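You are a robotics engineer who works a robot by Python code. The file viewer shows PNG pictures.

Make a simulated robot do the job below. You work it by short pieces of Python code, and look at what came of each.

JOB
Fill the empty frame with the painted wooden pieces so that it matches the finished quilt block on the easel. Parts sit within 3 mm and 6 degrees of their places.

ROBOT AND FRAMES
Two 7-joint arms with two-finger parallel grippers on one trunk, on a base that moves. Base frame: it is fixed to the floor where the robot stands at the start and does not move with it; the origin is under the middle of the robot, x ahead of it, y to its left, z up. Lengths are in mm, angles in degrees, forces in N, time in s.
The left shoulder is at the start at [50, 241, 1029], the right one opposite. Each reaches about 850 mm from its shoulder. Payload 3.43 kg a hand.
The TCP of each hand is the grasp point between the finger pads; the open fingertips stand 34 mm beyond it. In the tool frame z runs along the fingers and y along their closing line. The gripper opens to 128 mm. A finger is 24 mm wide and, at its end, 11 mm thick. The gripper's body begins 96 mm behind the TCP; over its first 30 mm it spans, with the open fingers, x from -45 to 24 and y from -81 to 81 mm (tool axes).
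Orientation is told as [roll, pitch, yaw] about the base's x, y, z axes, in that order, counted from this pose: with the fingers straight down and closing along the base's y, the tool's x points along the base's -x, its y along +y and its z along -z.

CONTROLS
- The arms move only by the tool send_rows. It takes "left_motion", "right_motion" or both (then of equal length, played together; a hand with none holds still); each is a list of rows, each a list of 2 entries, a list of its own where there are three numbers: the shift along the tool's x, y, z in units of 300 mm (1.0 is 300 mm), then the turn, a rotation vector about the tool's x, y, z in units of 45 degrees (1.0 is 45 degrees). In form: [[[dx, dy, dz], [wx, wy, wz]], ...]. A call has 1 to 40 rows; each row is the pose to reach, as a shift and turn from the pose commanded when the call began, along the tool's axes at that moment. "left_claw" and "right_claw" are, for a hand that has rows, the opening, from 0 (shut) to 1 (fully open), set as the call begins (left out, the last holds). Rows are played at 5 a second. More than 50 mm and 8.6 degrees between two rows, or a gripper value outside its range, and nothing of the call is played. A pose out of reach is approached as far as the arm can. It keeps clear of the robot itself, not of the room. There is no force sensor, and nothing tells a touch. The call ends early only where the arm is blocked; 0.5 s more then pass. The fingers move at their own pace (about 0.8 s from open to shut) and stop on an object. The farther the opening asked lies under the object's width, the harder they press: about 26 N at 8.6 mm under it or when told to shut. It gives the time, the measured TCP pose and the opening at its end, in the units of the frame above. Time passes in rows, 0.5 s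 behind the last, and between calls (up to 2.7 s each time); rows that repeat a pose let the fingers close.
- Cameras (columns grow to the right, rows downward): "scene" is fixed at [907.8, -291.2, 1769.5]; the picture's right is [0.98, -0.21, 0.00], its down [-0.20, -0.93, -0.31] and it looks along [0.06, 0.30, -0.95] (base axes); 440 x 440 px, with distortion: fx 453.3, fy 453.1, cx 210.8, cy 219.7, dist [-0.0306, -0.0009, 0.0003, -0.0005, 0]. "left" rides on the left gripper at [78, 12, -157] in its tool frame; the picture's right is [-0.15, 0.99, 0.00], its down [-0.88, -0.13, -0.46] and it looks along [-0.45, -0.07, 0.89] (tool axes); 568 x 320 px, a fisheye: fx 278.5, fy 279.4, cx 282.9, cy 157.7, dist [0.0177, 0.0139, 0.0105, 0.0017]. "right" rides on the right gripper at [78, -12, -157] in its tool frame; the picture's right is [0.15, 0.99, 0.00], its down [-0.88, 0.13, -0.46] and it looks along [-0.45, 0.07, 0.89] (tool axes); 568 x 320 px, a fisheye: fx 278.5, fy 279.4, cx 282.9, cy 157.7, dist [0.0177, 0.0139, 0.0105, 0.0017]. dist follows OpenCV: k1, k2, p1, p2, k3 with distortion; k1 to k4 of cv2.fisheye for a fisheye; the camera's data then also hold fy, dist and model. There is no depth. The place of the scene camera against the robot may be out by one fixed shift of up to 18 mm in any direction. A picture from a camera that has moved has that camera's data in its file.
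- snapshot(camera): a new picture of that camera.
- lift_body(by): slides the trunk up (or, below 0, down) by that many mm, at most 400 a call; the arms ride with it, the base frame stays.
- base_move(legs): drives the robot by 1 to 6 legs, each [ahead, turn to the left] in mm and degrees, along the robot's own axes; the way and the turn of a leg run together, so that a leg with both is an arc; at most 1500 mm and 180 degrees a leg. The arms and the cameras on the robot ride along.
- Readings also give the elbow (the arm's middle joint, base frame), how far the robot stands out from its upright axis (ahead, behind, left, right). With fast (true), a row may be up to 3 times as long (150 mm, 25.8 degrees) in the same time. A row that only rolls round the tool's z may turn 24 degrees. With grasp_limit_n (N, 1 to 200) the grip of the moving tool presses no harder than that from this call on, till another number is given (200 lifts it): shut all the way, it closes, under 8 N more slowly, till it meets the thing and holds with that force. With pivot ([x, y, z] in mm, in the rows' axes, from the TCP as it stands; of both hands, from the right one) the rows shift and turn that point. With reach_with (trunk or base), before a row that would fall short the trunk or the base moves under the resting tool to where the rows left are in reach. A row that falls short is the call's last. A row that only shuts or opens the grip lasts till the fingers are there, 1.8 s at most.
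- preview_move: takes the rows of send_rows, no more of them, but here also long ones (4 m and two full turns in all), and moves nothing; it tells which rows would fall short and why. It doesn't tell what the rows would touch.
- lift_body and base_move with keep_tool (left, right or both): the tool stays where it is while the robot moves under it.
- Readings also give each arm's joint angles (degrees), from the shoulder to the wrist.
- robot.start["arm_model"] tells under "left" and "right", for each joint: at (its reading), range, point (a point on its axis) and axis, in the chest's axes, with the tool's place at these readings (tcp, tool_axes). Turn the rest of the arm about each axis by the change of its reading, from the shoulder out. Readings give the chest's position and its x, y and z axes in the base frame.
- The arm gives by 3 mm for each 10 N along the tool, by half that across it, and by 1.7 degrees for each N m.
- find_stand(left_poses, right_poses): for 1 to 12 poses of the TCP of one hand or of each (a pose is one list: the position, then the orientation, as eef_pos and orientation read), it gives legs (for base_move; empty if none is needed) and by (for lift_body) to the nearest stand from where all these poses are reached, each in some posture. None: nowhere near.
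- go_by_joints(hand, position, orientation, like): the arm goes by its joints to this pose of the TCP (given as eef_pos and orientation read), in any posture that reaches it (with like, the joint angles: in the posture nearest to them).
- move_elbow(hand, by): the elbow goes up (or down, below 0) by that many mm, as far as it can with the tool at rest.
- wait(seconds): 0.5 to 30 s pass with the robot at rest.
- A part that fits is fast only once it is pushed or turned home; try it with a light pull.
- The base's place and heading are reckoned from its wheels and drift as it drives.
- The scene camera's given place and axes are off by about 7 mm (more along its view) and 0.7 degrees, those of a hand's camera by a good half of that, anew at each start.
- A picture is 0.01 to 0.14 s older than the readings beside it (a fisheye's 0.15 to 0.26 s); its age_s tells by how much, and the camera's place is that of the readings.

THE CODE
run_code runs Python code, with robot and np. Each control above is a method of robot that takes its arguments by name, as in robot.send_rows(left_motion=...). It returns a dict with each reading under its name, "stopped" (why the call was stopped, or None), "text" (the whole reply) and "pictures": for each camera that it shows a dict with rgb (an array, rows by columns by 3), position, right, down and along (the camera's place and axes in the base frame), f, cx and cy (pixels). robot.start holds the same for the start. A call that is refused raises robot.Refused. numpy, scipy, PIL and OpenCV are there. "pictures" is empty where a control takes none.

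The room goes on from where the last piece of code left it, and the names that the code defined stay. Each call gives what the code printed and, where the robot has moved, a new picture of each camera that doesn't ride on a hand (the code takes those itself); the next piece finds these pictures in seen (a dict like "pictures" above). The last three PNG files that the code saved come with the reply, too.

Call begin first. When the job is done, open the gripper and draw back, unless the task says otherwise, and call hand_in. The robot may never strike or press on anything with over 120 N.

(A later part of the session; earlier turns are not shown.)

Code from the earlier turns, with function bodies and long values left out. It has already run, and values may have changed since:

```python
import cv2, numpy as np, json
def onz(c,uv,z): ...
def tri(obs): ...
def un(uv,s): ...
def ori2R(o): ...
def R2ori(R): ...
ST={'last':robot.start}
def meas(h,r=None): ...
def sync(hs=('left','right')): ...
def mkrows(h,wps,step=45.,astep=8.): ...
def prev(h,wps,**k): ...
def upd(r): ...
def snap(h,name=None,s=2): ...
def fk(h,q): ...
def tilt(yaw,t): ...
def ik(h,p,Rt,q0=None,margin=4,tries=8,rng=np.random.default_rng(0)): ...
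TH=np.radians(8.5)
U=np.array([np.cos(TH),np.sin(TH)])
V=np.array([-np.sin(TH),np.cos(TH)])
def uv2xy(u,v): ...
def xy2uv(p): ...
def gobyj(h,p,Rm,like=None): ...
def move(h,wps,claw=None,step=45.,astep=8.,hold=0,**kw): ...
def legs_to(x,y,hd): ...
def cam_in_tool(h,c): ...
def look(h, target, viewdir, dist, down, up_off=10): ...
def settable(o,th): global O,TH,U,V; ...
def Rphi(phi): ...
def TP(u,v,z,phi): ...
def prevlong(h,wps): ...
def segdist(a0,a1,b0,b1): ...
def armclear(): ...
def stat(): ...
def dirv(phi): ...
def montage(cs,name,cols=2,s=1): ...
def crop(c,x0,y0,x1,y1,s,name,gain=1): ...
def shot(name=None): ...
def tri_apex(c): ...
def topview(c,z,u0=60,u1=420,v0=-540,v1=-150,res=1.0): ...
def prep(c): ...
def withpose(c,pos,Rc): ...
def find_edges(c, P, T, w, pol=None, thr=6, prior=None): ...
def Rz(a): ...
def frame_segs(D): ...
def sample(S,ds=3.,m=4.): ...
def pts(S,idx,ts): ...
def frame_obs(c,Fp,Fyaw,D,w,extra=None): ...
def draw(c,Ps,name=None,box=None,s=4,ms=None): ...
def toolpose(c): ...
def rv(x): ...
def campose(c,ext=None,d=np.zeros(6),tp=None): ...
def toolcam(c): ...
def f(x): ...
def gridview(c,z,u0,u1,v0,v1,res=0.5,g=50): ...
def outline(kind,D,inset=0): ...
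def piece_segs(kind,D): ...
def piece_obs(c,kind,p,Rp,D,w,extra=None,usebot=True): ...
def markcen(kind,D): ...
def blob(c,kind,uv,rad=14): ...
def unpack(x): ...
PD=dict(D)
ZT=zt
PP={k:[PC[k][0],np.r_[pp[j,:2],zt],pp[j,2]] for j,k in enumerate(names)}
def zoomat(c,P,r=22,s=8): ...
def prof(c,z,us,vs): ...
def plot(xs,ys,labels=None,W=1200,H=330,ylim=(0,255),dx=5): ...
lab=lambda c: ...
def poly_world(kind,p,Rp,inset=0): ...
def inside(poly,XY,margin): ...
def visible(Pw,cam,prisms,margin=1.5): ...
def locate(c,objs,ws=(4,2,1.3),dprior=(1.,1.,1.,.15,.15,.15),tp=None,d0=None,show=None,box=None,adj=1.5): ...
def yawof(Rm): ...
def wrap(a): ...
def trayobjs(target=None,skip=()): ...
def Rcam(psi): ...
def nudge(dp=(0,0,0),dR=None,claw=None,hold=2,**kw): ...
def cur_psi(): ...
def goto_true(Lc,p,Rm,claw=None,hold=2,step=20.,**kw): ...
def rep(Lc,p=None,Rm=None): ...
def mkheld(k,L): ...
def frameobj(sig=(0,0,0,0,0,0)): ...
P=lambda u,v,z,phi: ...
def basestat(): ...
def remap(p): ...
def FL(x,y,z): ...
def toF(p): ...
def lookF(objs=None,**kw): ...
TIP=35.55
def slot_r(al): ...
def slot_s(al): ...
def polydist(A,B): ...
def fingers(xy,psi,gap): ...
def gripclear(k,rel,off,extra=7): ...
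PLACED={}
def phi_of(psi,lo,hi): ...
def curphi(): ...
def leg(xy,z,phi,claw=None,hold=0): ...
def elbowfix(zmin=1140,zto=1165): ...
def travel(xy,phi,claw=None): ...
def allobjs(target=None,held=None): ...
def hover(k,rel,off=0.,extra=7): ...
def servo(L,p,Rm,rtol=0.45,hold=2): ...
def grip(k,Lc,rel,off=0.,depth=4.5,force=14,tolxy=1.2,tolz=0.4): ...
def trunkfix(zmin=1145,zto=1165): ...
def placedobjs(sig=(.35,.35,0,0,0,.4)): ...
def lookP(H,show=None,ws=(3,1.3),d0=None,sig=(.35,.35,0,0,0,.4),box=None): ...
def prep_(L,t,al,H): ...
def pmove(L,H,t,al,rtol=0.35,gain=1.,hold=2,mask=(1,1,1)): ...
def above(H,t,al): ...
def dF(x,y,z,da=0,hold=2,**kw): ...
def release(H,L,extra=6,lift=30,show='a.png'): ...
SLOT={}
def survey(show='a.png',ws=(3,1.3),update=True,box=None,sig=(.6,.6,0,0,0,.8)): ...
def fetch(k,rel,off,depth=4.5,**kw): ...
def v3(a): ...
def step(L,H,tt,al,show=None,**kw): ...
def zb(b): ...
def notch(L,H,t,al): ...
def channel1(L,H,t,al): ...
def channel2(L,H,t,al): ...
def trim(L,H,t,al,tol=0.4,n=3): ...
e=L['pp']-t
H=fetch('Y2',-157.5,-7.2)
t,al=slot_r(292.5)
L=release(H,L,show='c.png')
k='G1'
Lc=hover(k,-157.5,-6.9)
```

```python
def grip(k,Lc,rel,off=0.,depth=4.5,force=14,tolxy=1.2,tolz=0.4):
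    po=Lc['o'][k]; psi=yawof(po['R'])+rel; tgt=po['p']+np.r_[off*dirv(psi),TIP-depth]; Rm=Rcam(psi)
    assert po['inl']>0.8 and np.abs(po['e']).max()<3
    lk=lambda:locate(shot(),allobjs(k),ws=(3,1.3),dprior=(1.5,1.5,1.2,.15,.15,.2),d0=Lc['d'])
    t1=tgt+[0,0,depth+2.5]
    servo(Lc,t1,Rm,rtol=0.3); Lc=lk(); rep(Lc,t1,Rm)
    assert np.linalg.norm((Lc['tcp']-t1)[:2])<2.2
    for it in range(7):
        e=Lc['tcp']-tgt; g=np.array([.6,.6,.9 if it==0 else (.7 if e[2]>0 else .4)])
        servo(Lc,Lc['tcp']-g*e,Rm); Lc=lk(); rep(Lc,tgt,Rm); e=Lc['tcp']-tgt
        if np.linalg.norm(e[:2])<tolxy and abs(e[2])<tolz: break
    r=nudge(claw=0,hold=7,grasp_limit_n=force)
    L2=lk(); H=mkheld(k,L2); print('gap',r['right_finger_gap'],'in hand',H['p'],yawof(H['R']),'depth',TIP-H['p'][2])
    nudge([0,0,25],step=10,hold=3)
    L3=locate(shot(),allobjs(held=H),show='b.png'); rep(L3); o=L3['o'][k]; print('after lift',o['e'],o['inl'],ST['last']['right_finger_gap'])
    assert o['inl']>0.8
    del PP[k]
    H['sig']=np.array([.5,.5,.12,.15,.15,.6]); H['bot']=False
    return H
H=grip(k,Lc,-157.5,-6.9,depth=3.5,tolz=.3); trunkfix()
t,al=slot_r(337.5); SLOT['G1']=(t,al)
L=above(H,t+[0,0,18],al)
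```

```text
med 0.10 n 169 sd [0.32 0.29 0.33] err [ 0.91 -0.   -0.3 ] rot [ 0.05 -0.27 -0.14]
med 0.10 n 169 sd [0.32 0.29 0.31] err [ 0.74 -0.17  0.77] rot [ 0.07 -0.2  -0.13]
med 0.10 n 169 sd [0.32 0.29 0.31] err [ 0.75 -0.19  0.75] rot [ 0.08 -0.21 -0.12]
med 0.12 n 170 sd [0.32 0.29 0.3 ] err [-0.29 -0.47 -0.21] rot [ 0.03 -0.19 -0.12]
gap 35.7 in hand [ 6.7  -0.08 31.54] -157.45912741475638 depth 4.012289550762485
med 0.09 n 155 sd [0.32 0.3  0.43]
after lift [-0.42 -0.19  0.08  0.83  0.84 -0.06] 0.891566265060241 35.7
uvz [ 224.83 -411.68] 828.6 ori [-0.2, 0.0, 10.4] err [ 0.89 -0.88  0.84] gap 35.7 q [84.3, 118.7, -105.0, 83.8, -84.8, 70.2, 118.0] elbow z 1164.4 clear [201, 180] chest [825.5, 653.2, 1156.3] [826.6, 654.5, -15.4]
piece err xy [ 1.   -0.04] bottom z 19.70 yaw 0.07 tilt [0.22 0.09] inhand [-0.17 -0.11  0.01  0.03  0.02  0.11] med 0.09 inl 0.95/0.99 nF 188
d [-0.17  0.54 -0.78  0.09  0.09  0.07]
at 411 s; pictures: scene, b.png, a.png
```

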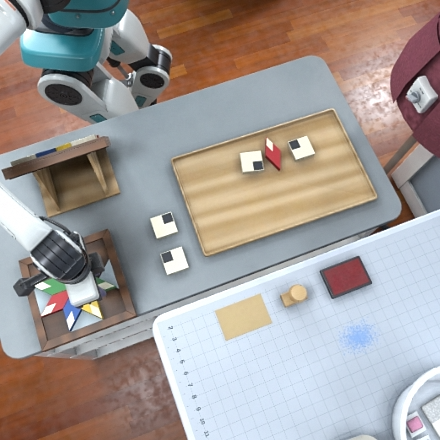

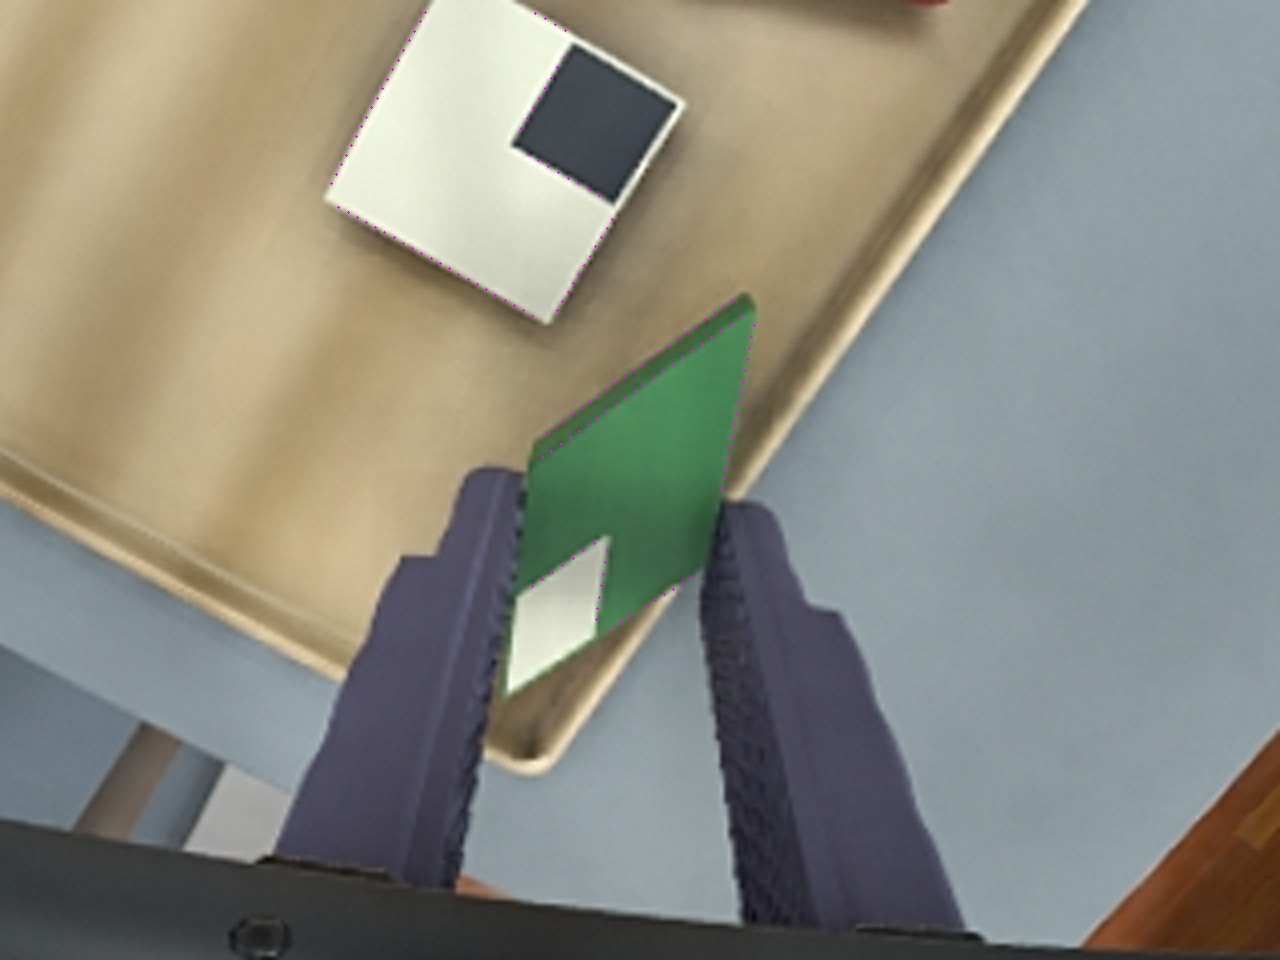

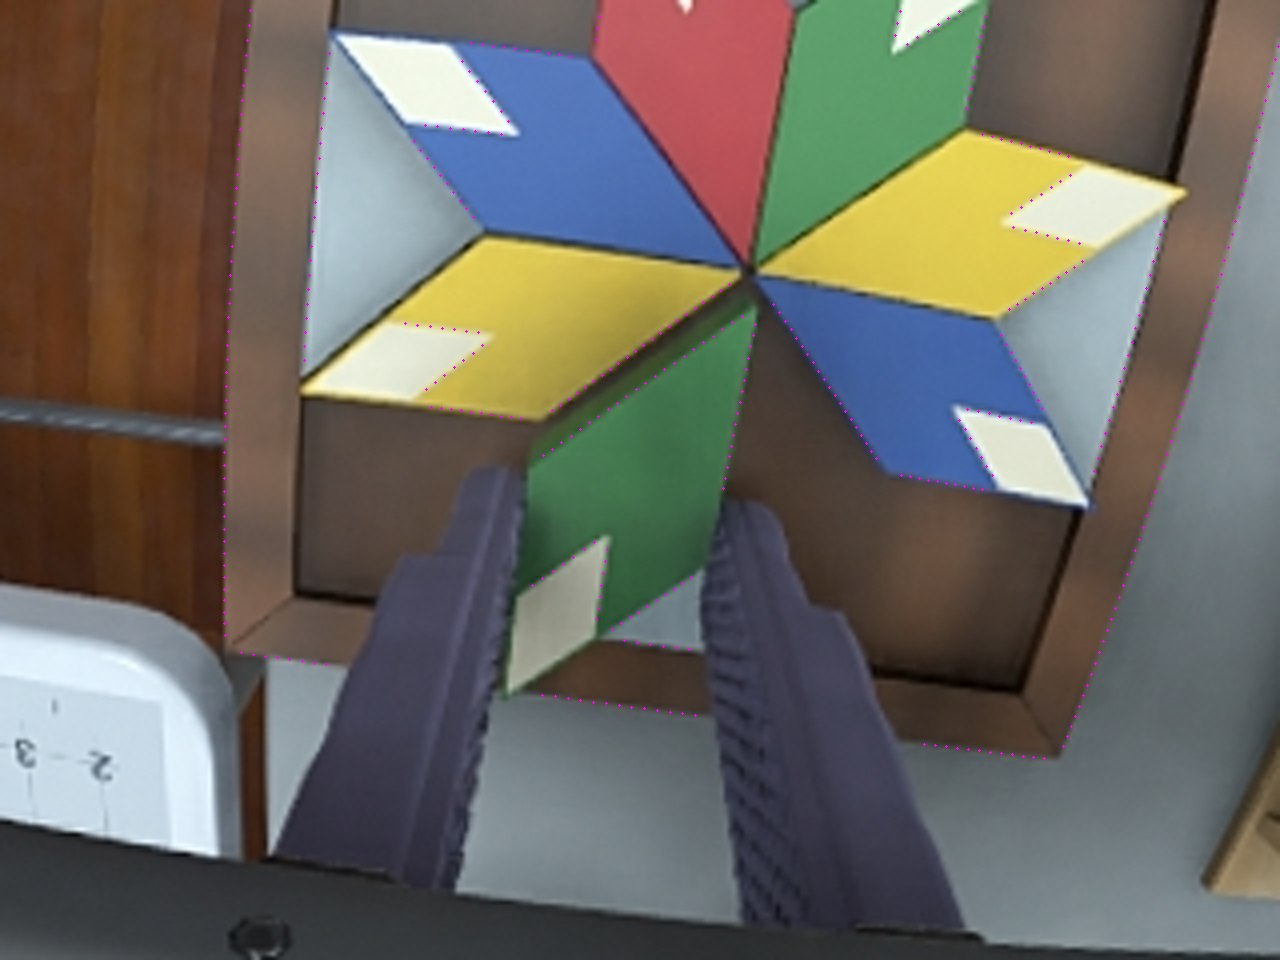

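```python
def channel1(L,H,t,al):
    e2,n2=v3(al-22.5),v3(al+67.5); o_=2.2*n2+1.3*e2
    for i in range(3):
        L=step(L,H,t+o_+zb(11.5),al,gain=1 if i==0 else .6,rtol=.3)
        if np.linalg.norm((L['pp']-t-o_)[:2])<0.8 and abs(wrap(L['pa']-al))<.4: break
    L=step(L,H,t+o_+zb(2.2),al,rtol=.45,mask=(.6,.6,1))
    g=-0.35*n2-0.2*e2
    L=step(L,H,t+g+0.8*n2+0.5*e2+zb(1.6),al,rtol=.45)
    for i in range(4):
        e=L['pp']-t; print('  n2 %.2f e2 %.2f'%(e@n2,e@e2))
        if e@n2<-0.1 and -1.1<e@e2<0.2: break
        L=step(L,H,t+g+zb(1.6),al,rtol=.6,gain=.7,mask=(1,1,.3),show='a.png')
    return L
L=channel1(L,H,t,al)
e=L['pp']-t; assert e@v3(al+67.5)<0.15
L=channel2(L,H,t,al)
L=trim(L,H,t,al)
for kk in PLACED: print(kk,L['o'][kk]['e'])
```

```text
piece err xy [3.01 0.16] bottom z 12.96 yaw 0.11 tilt [0.19 0.11] inhand [-0.14 -0.11  0.    0.03  0.02  0.05] med 0.10 inl 0.98/0.99 nF 189
piece err xy [3.04 0.1 ] bottom z 0.78 yaw 0.15 tilt [0.17 0.03] inhand [-0.07 -0.09 -0.    0.02  0.01 -0.01] med 0.09 inl 1.00/1.00 nF 190
piece err xy [ 0.73 -1.15] bottom z 1.99 yaw 0.16 tilt [0.19 0.02] inhand [-0.08 -0.11 -0.    0.02  0.01 -0.02] med 0.09 inl 1.00/0.99 nF 192
  n2 -0.30 e2 1.33
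piece err xy [0.06 0.1 ] bottom z 1.82 yaw 0.17 tilt [0.21 0.04] inhand [-0.08 -0.1  -0.    0.02  0.01 -0.01] med 0.09 inl 1.00/1.00 nF 192
  n2 0.11 e2 -0.03
piece err xy [0.06 0.13] bottom z 1.78 yaw 0.17 tilt [0.21 0.02] inhand [-0.07 -0.11 -0.    0.02  0.01 -0.02] med 0.10 inl 1.00/1.00 nF 192
  n2 0.14 e2 -0.05
piece err xy [-0.68  0.4 ] bottom z 1.75 yaw 0.19 tilt [0.19 0.02] inhand [-0.07 -0.1  -0.    0.02  0.   -0.02] med 0.09 inl 1.00/0.99 nF 194
  n2 -0.20 e2 -0.76
piece err xy [-0.88  0.53] bottom z -1.49 yaw 0.14 tilt [0.27 0.06] inhand [-0.13 -0.12  0.    0.02  0.01  0.04] med 0.10 inl 1.00/0.99 nF 195
piece err xy [-0.7   0.37] bottom z -4.44 yaw 0.06 tilt [0.26 0.02] inhand [-0.14 -0.15 -0.    0.01  0.01  0.12] med 0.09 inl 1.00/0.99 nF 193
  n2 -0.23 e2 -0.76
piece err xy [-0.6   0.35] bottom z -5.54 yaw 0.06 tilt [0.24 0.03] inhand [-0.14 -0.15 -0.    0.01  0.01  0.12] med 0.09 inl 1.00/0.99 nF 193
piece err xy [0.26 0.04] bottom z -5.57 yaw 0.07 tilt [0.24 0.04] inhand [-0.14 -0.15  0.    0.01  0.01  0.12] med 0.09 inl 1.00/1.00 nF 193
B1 [ 0.02  0.13  0.    0.    0.   -0.14]
Y1 [-0.1   0.19  0.    0.    0.    0.01]
G2 [0.09 0.23 0.   0.   0.   0.03]
R2 [ 0.07  0.13  0.    0.    0.   -0.06]
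B2 [0.15 0.05 0.   0.   0.   0.17]
Y2 [-0.31 -0.44  0.    0.    0.   -0.04]
at 418 s; pictures: scene, a.png, b.png
```

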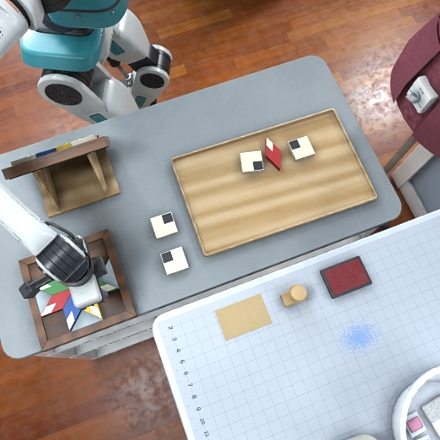

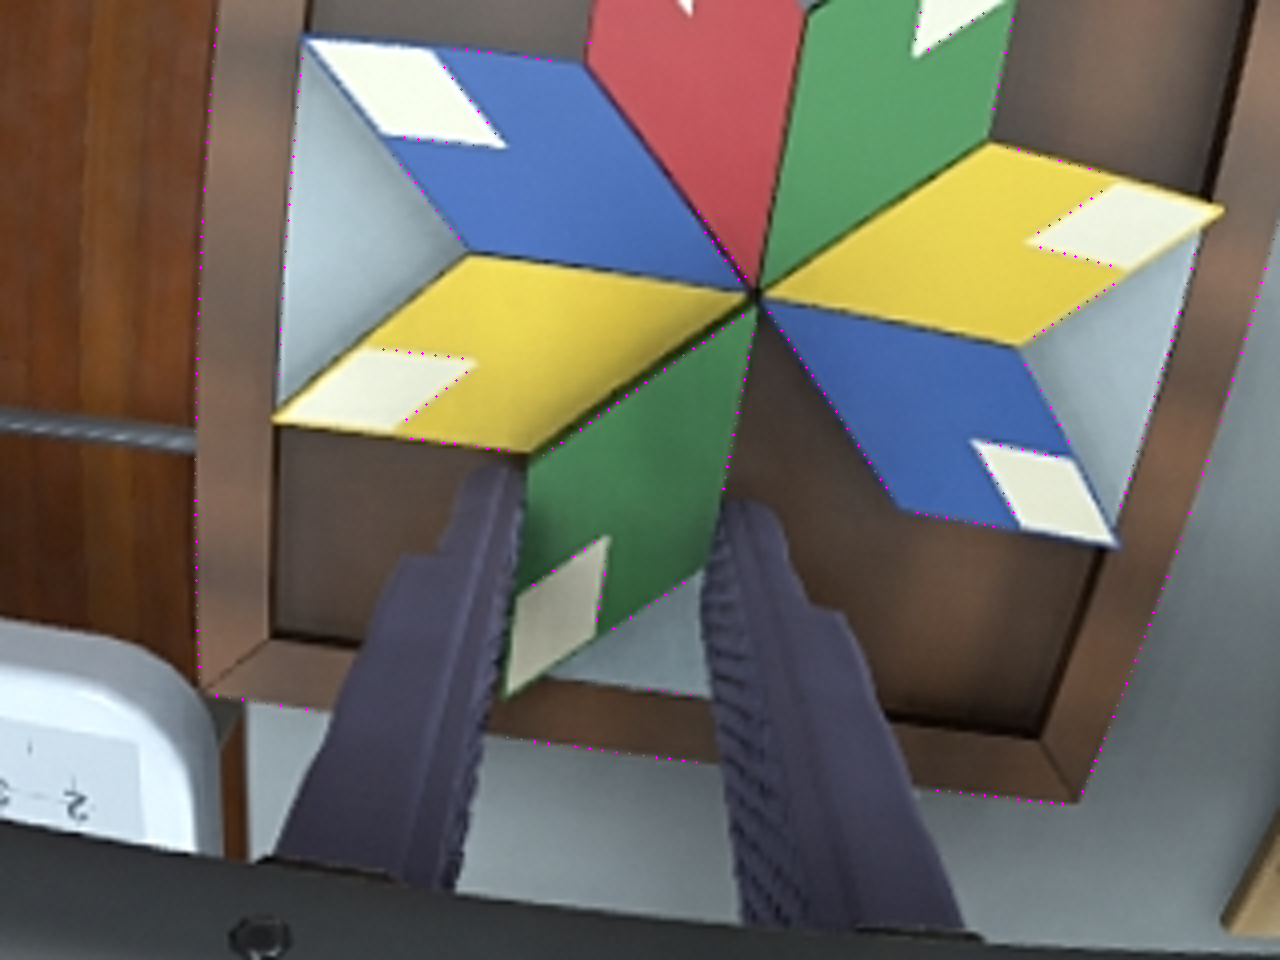

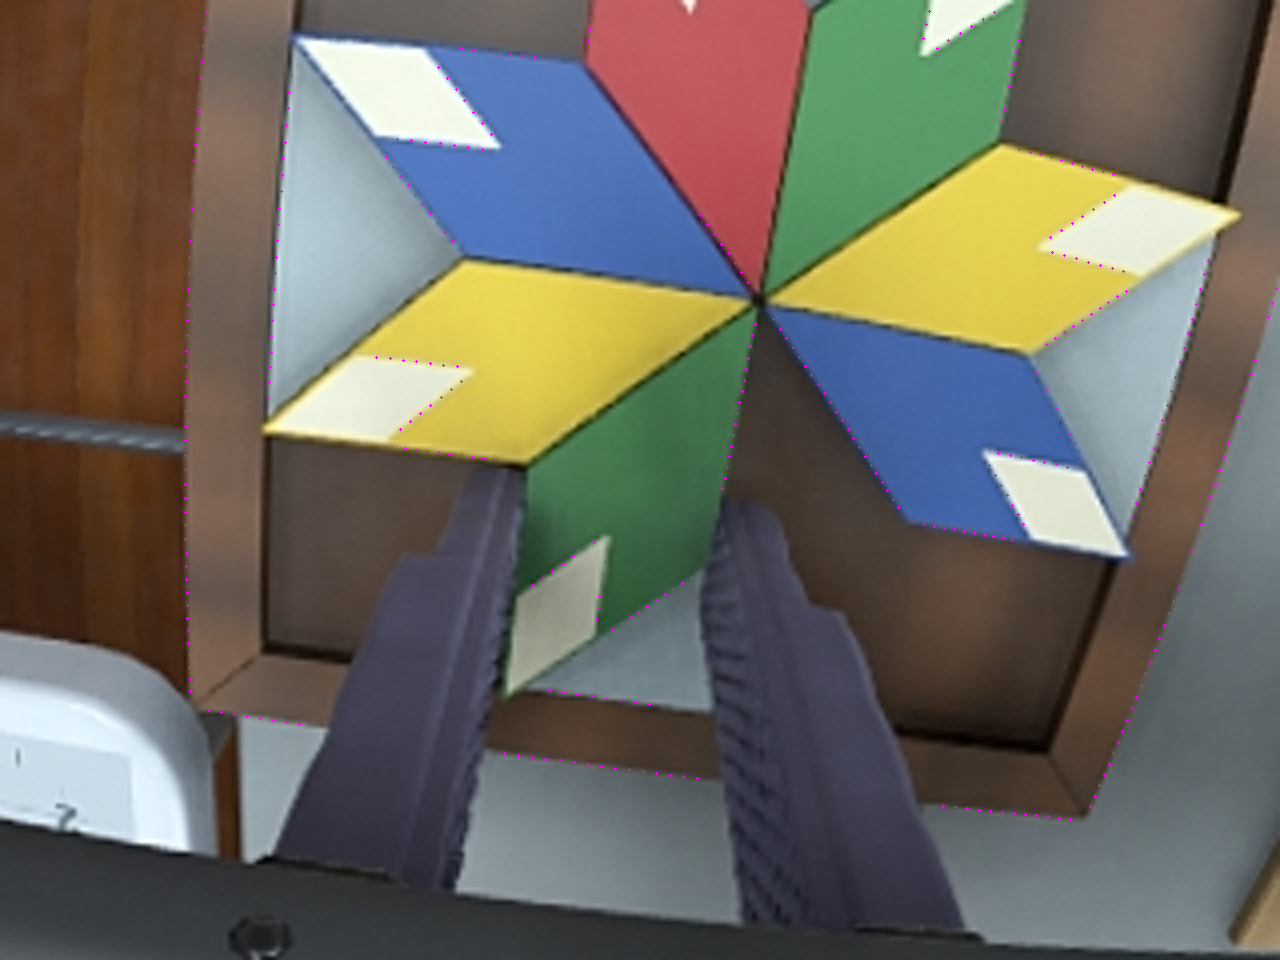

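```python
L=release(H,L,show='c.png')
k='S1'; print(wrap(PP[k][2]+45-np.degrees(TH)))
Lc=hover(k,45,0); H=grip(k,Lc,45,0,depth=3.0,tolz=.3)
nudge(np.r_[-50*U-15*V,0],step=20)
nudge((0,0,-20),step=10,hold=3)
L4=locate(shot(),allobjs(held=H),dprior=(1.5,1.5,1.2,.15,.15,.2)); print(L4['o'][k]['p'],L4['o'][k]['e'])
nudge((0,0,ZT+0.2-L4['o'][k]['p'][2]),hold=3)
L4=locate(shot(),allobjs(held=H),dprior=(1.5,1.5,1.2,.15,.15,.2),show='a.png'); print(L4['o'][k]['p'],L4['o'][k]['e'])
```

```text
med 0.09 F n 197 inl 0.99 d [ 0.16  0.67 -0.2   0.08  0.06  0.1 ]
B1 err [-0.21  0.21] yaw -0.14 n 56 inl 1.00 sd [0.13 0.16 0.18]
Y1 err [-0.21  0.54] yaw 0.12 n 34 inl 1.00 sd [0.16 0.16 0.42]
G2 err [-0.42  0.26] yaw -0.07 n 20 inl 1.00 sd [0.24 0.15 0.56]
R2 err [-0.1   0.57] yaw 0.18 n 18 inl 1.00 sd [0.31 0.22 0.44]
B2 err [-0.02 -0.07] yaw -0.39 n 48 inl 1.00 sd [0.15 0.17 0.19]
Y2 err [-0.16 -0.05] yaw 0.26 n 24 inl 1.00 sd [0.17 0.22 0.52]
G1 err [0.17 0.09] yaw 0.09 n 56 inl 1.00 sd [0.18 0.1  0.2 ]
-14.673255877117839
uvz [ 659.64 -252.55] 808.0 ori [0.1, 0.3, 176.1] err [ 1.73 -1.08  0.81] gap 58.7 q [83.3, 63.5, -102.1, 95.2, -95.0, 72.0, 21.5] elbow z 1137.3 clear [179, 189] chest [824.7, 653.4, 1160.0] [826.6, 654.5, -15.4]
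med 0.12 n 160 sd [0.28 0.36 0.34]
[ 0.68  0.45  0.33 -0.02  0.05  0.01] [-0.09  0.1   0.    0.    0.   -0.06] 1.0
med 0.10 n 160 sd [0.27 0.34 0.31] err [0.54 0.31 0.33] rot [-0.11 -0.29  0.05]
med 0.12 n 160 sd [0.26 0.33 0.29] err [-0.05 -0.35  0.05] rot [-0.09 -0.35  0.03]
gap 50.9 in hand [ 0.21 -0.39 32.41] 45.13307960966884 depth 3.1435833592749702
med 0.11 n 135 sd [0.3  0.35 0.69]
after lift [ 0.04 -0.04 -0.33  0.55  0.71  0.14] 1.0 50.9
[1118.62  149.36  762.21] [-0.07  0.02  0.01  0.01  0.04 -0.03]
[1118.67  149.48  758.38] [-0.05  0.04  0.01  0.01  0.04 -0.05]
at 438 s; pictures: scene, c.png, b.png, a.png
```

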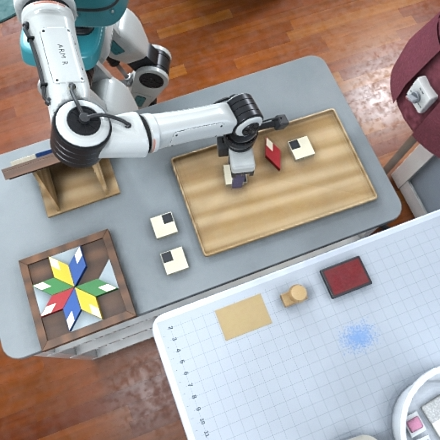

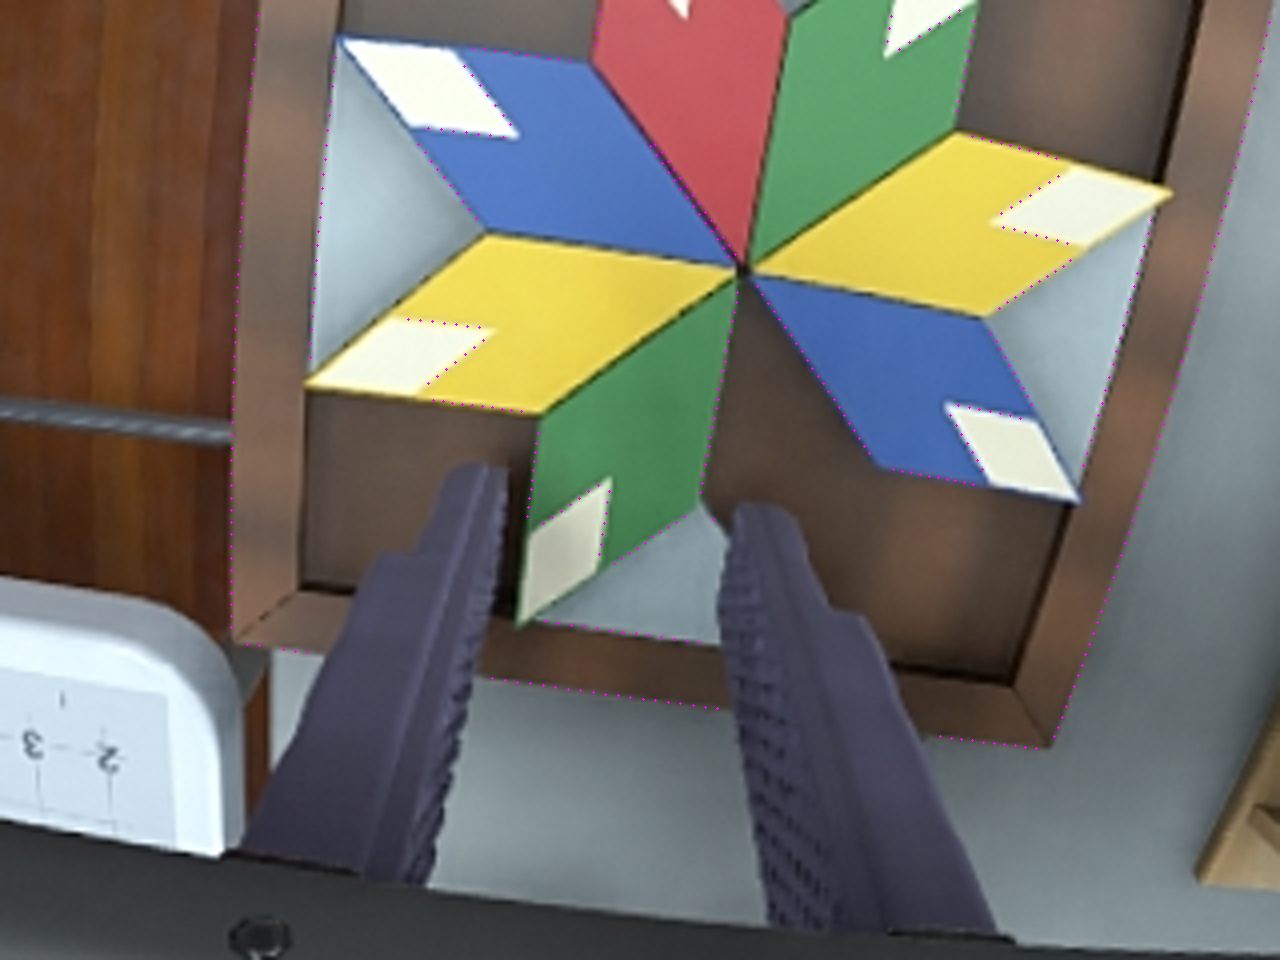

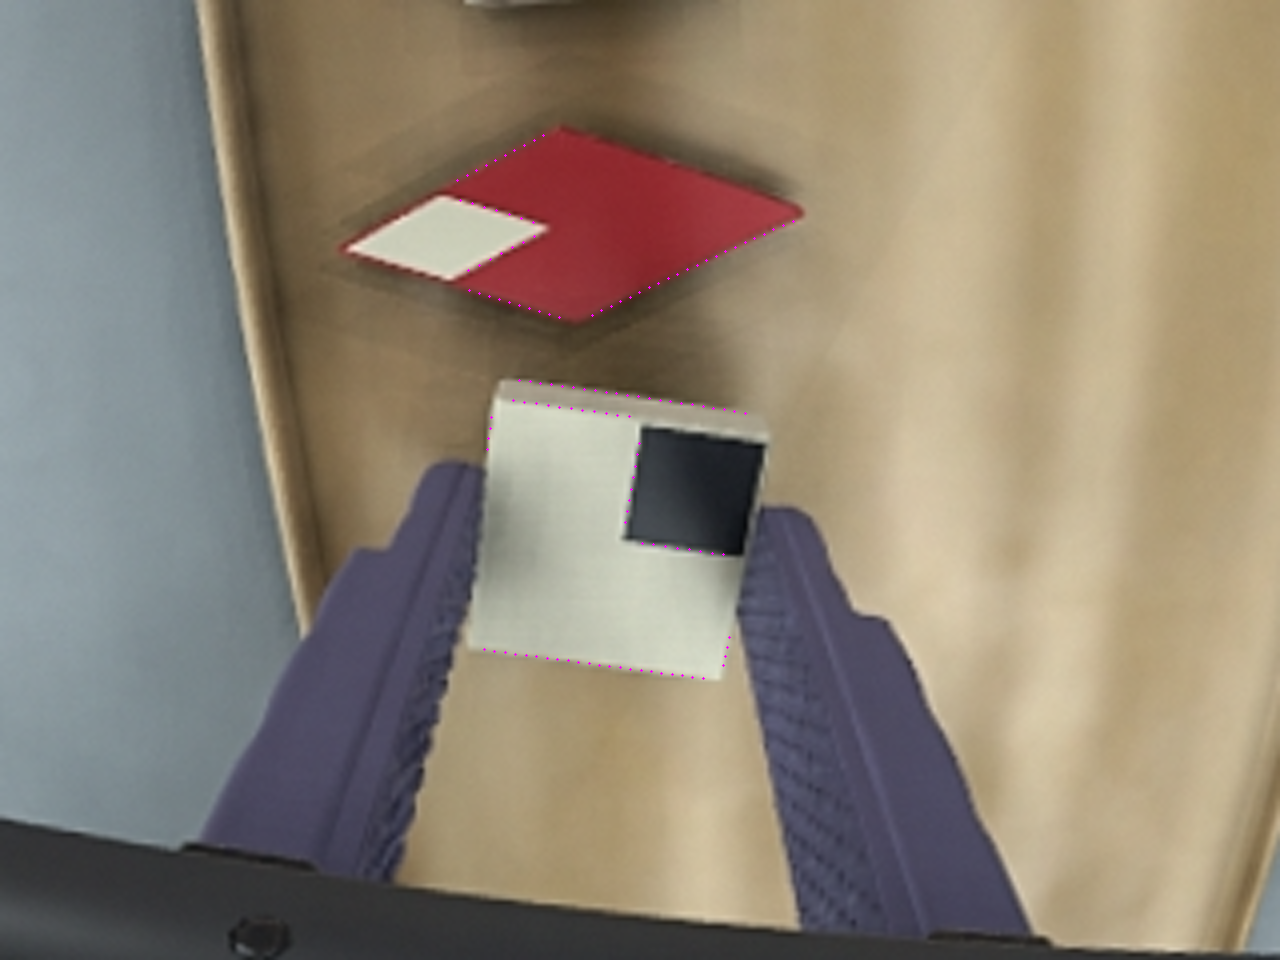

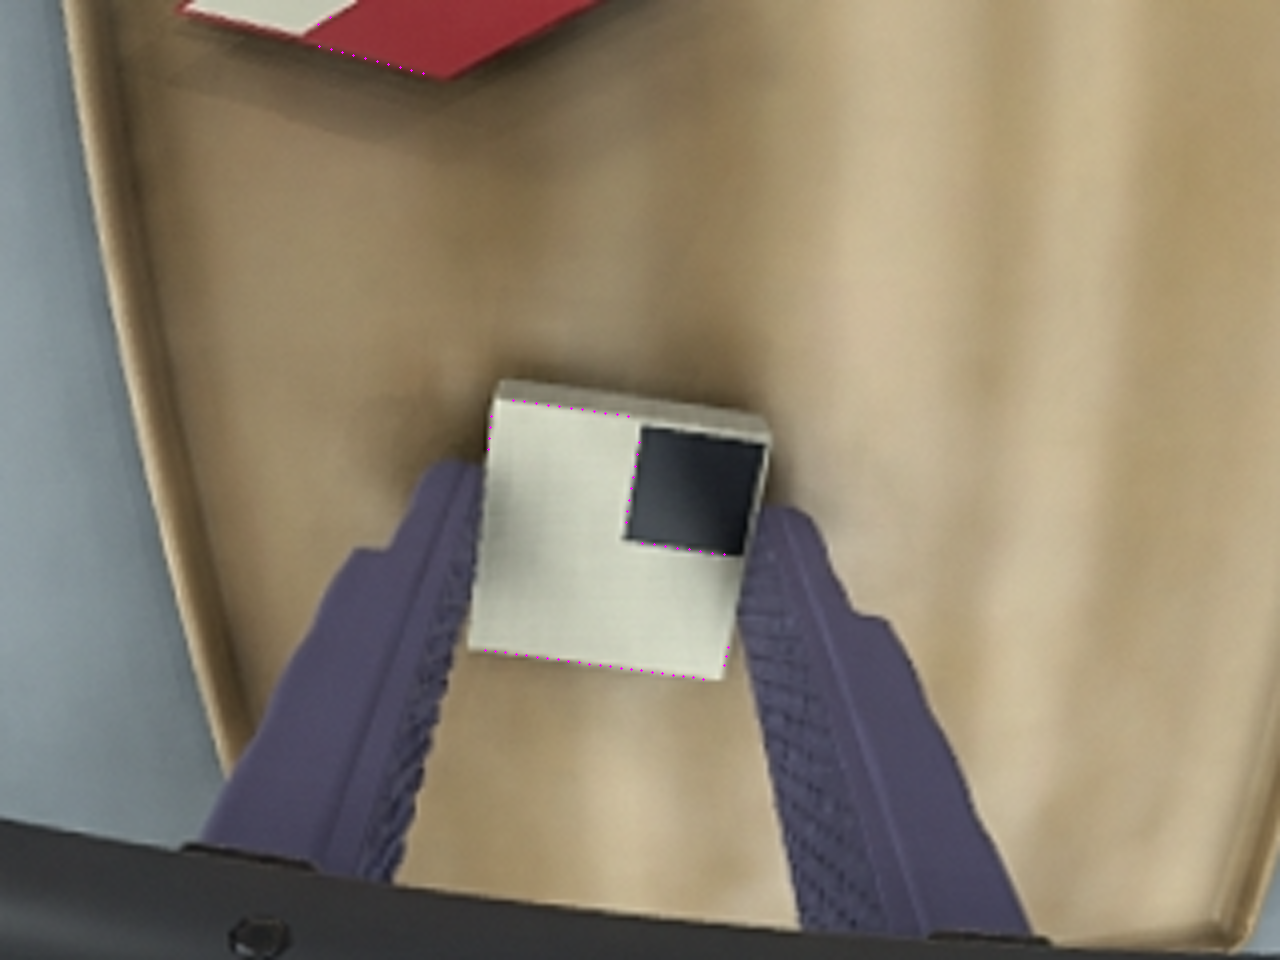

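```python
nudge(claw=58/128,hold=5)
PP[k]=['s',np.r_[L4['o'][k]['p'][:2],ZT],yawof(L4['o'][k]['R'])]
nudge((0,0,45),step=12,hold=3)
ob=allobjs(k); L5=locate(shot(),ob,dprior=(1.5,1.5,1.2,.15,.15,.2)); rep(L5); print(L5['o'][k]['e'])
PP[k]=['s',L5['o'][k]['p'].copy(),yawof(L5['o'][k]['R'])]
print(gripclear('R1',-157.5,-4))
H=fetch('R1',-157.5,-4.,depth=3.1,tolz=.3)
t,al=slot_r(22.5); SLOT['R1']=(t,al)
L=above(H,t+[0,0,18],al)
for kk in PLACED: print(kk,L['o'][kk]['e'])
```

```text
med 0.15 n 127 sd [0.36 0.47 0.42]
[-0.34  0.44  0.    0.    0.   -0.09]
((np.float64(11.9), 'S2'), 'u', np.float64(679.0), 'v', np.float64(-268.0), np.float64(-222.0))
uvz [ 715.04 -248.05] 809.4 ori [-0.2, 0.1, 121.2] err [ 0.94 -3.    2.21] gap 43.6 q [80.5, 53.2, -98.0, 83.9, -94.1, 73.7, 75.2] elbow z 1129.6 clear [179, 194] chest [824.6, 654.4, 1166.8] [826.6, 654.5, -15.4]
med 0.11 n 437 sd [0.21 0.21 0.24]
[ 0.27  1.6  -0.4   0.12 -0.12  0.05] [-0.24  0.07  0.    0.    0.   -0.11] 0.98
med 0.09 n 419 sd [0.2  0.2  0.22] err [ 0.37  0.34 -0.41] rot [ 0.28  0.12 -0.27]
med 0.10 n 402 sd [0.2  0.19 0.21] err [ 0.93  0.38 -0.06] rot [ 0.3   0.07 -0.19]
gap 35.2 in hand [ 4.06 -0.17 32.32] -157.48008429808252 depth 3.232962920592037
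med 0.08 n 427 sd [0.21 0.21 0.27]
after lift [-0.42 -0.03  0.31  1.15  0.9  -0.05] 0.9759036144578314 35.2
uvz [ 220.38 -372.78] 828.2 ori [0.0, -0.1, 55.3] err [ 0.24 -1.81 -0.34] gap 35.2 q [75.7, 123.7, -103.8, 93.4, -82.8, 64.2, 76.3] elbow z 1194.1 clear [233, 183] chest [825.2, 653.5, 1160.1] [826.6, 654.6, -15.4]
piece err xy [ 0.41 -0.39] bottom z 20.12 yaw 0.17 tilt [0.22 0.08] inhand [-0.24 -0.06  0.01  0.03  0.02 -0.11] med 0.09 inl 0.97/0.99 nF 200
d [ 0.72  0.52  0.12  0.03 -0.01  0.01]
B1 [-0.02 -0.11  0.    0.    0.   -0.04]
Y1 [-0.11  0.07  0.    0.    0.    0.03]
G2 [-0.28  0.26  0.    0.    0.   -0.13]
R2 [-0.18  0.09  0.    0.    0.   -0.08]
B2 [ 0.18 -0.3   0.    0.    0.   -0.01]
Y2 [-0.18  0.17  0.    0.    0.   -0.16]
G1 [-0.17  0.08  0.    0.    0.   -0.03]
at 455 s; pictures: scene, b.png, a.png
```

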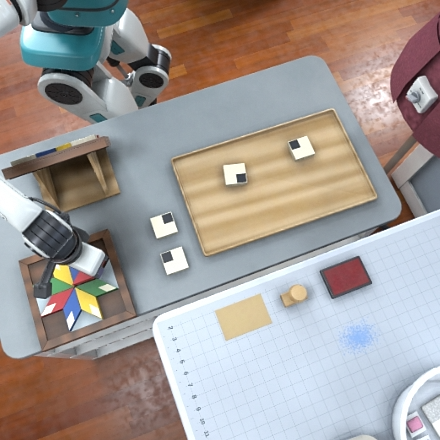

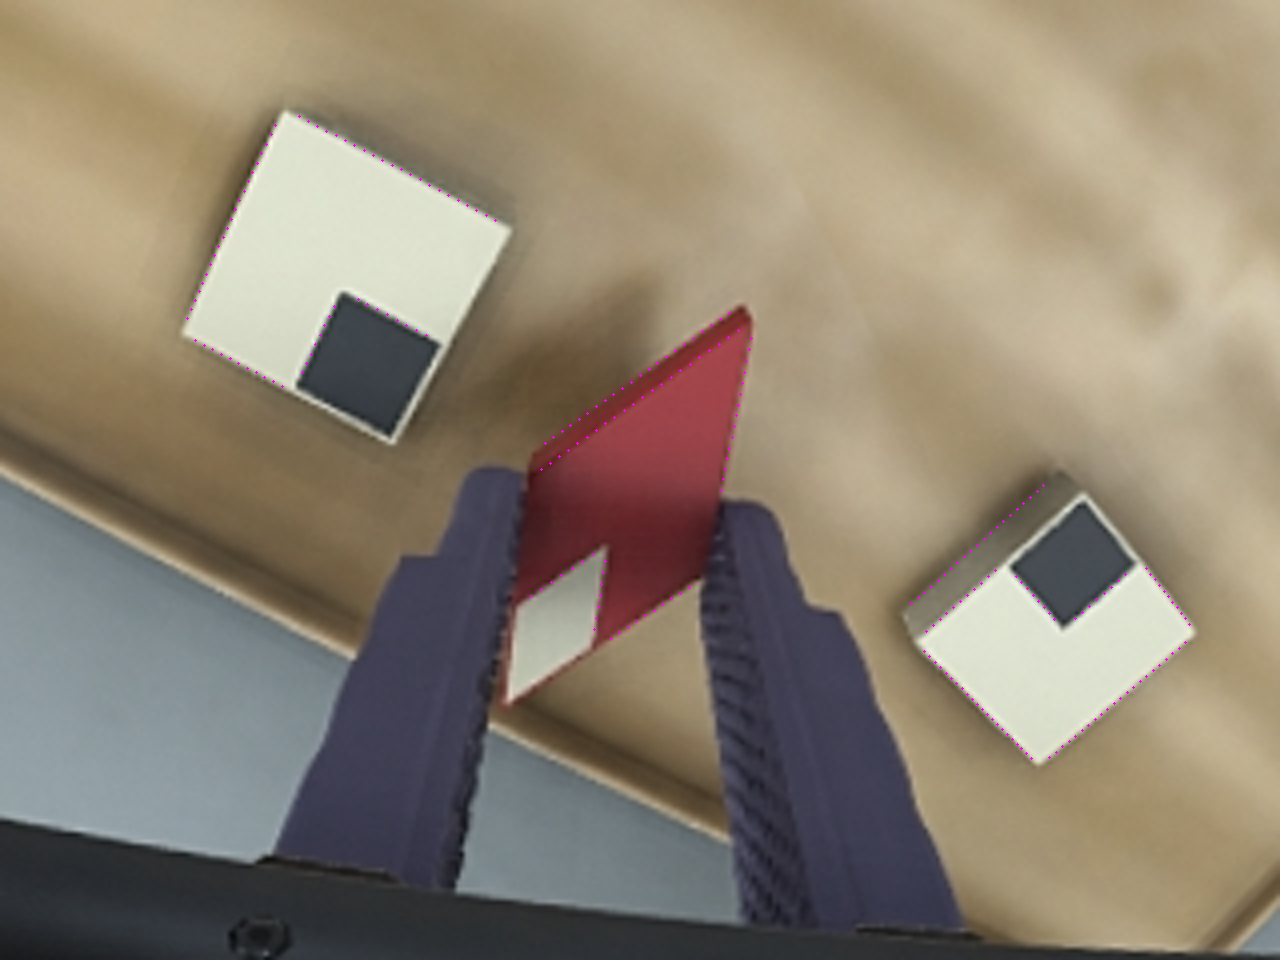

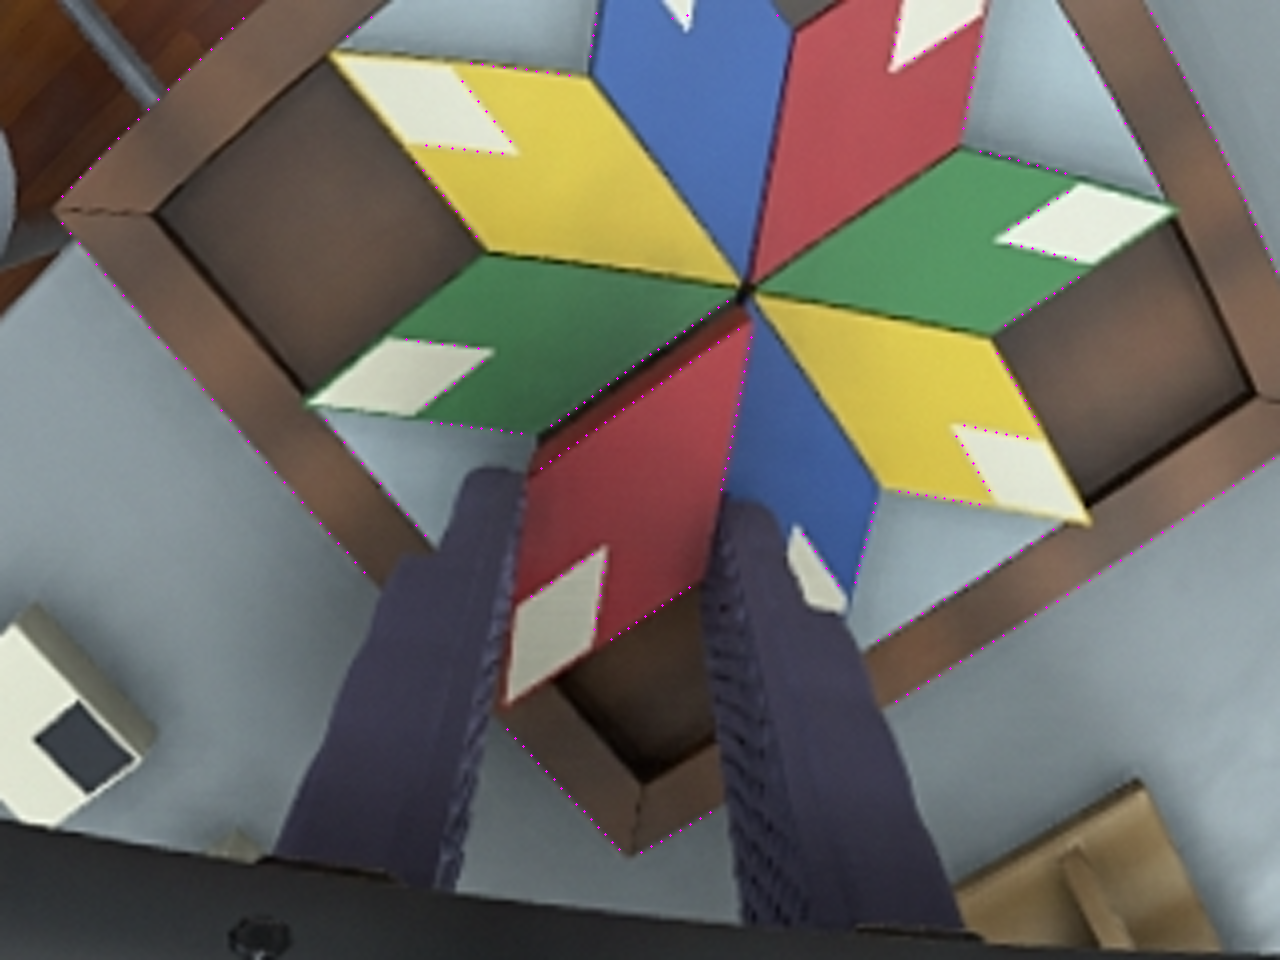

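```python
er=v3(al); nt=v3(al-67.5); o_=5.5*er
for i in range(3):
    L=step(L,H,t+o_+zb(11.5),al,gain=1 if i==0 else .6,rtol=.3)
    if np.linalg.norm((L['pp']-t-o_)[:2])<0.8 and abs(wrap(L['pa']-al))<.4: break
L=step(L,H,t+o_+zb(2.4),al,rtol=.45,mask=(.6,.6,1))
assert L['pp'][2]-PD['t']<4
L=step(L,H,t+2.2*er+zb(1.8),al,rtol=.5)
g=-0.25*nt-0.1*er
for i in range(5):
    e=L['pp']-t; print('  toward triangle %.2f radial %.2f'%(e@nt,e@er))
    if e@nt<-0.05 and e[0]<0.3: break
    L=step(L,H,t+g+zb(1.6),al,rtol=.6,gain=.7,mask=(1,1,.3),show='a.png')
for kk in PLACED: print(kk,L['o'][kk]['e'])
```

```text
piece err xy [6.21 2.48] bottom z 11.31 yaw 0.16 tilt [0.26 0.1 ] inhand [-0.31 -0.14  0.02  0.03  0.02 -0.16] med 0.09 inl 0.97/0.99 nF 193
piece err xy [6.27 2.54] bottom z 11.45 yaw 0.22 tilt [0.25 0.09] inhand [-0.3  -0.13  0.01  0.03  0.02 -0.17] med 0.09 inl 0.97/0.99 nF 193
piece err xy [5.68 1.51] bottom z 11.39 yaw 0.16 tilt [0.26 0.09] inhand [-0.22 -0.07  0.01  0.03  0.02 -0.13] med 0.10 inl 0.97/1.00 nF 194
piece err xy [5.77 1.7 ] bottom z 2.43 yaw 0.18 tilt [0.23 0.09] inhand [-0.16 -0.03  0.    0.03  0.01 -0.12] med 0.09 inl 0.97/0.99 nF 192
piece err xy [1.77 0.28] bottom z 1.78 yaw 0.27 tilt [0.21 0.05] inhand [-0.34 -0.19  0.01  0.03  0.02 -0.24] med 0.09 inl 1.00/0.99 nF 195
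  toward triangle 1.05 radial 1.74
piece err xy [0.03 0.94] bottom z 1.56 yaw 0.22 tilt [0.21 0.08] inhand [-0.21 -0.08  0.01  0.02  0.01 -0.18] med 0.09 inl 1.00/1.00 nF 193
  toward triangle -0.64 radial 0.39
B1 [-0.11  0.01  0.    0.    0.    0.06]
Y1 [-0.11  0.05  0.    0.    0.    0.  ]
G2 [-0.29  0.14  0.    0.    0.   -0.2 ]
R2 [-0.18  0.08  0.    0.    0.    0.05]
B2 [-0.14  0.1   0.    0.    0.    0.36]
Y2 [-0.17  0.17  0.    0.    0.   -0.18]
G1 [-0.09 -0.03  0.    0.    0.    0.1 ]
at 460 s; pictures: scene, a.png
```

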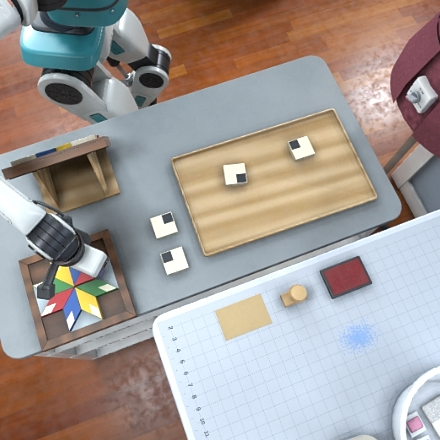

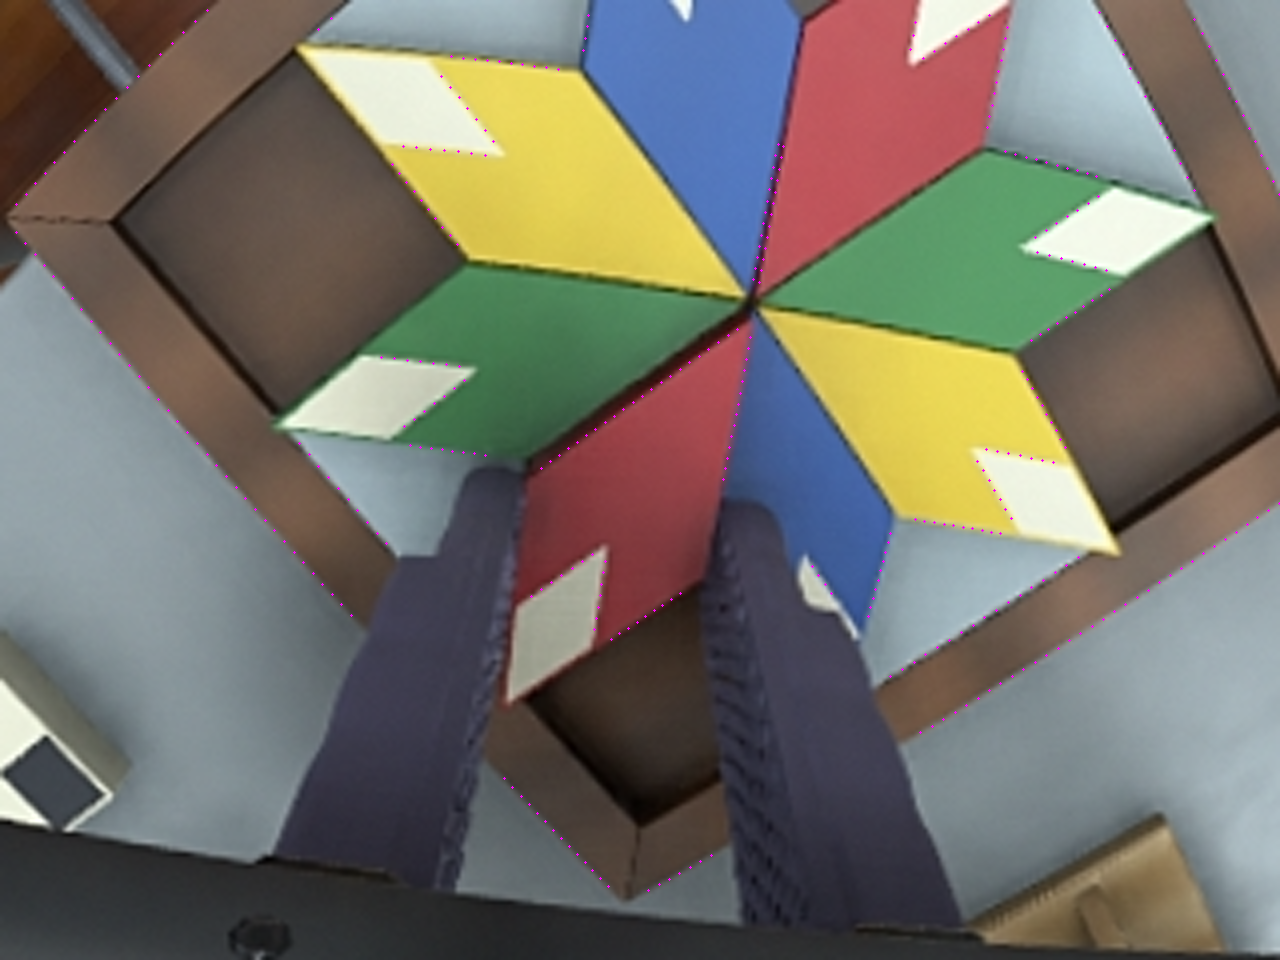

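```python
dF(-0.35,-0.55,-0.5); L=lookP(H,d0=L['d']); prep_(L,t,al,H)
def tipz(L): return toF(L['tcp'])[2]-TIP
for i in range(3):
    dz=9.4-tipz(L)
    if dz>-0.45: break
    dF(0,0,dz*.85); L=lookP(H,d0=L['d'],show='a.png'); prep_(L,t,al,H); print('tips',tipz(L))
```

```text
piece err xy [-0.67 -0.03] bottom z 1.43 yaw 0.21 tilt [0.28 0.03] inhand [-0.2  -0.07  0.01  0.02  0.01 -0.19] med 0.08 inl 1.00/1.00 nF 196
piece err xy [-0.16  0.16] bottom z -2.06 yaw 0.27 tilt [0.28 0.07] inhand [-0.38 -0.2   0.02  0.02  0.03 -0.24] med 0.09 inl 1.00/0.99 nF 192
tips 9.257450607051354
at 461 s; pictures: scene, a.png
```

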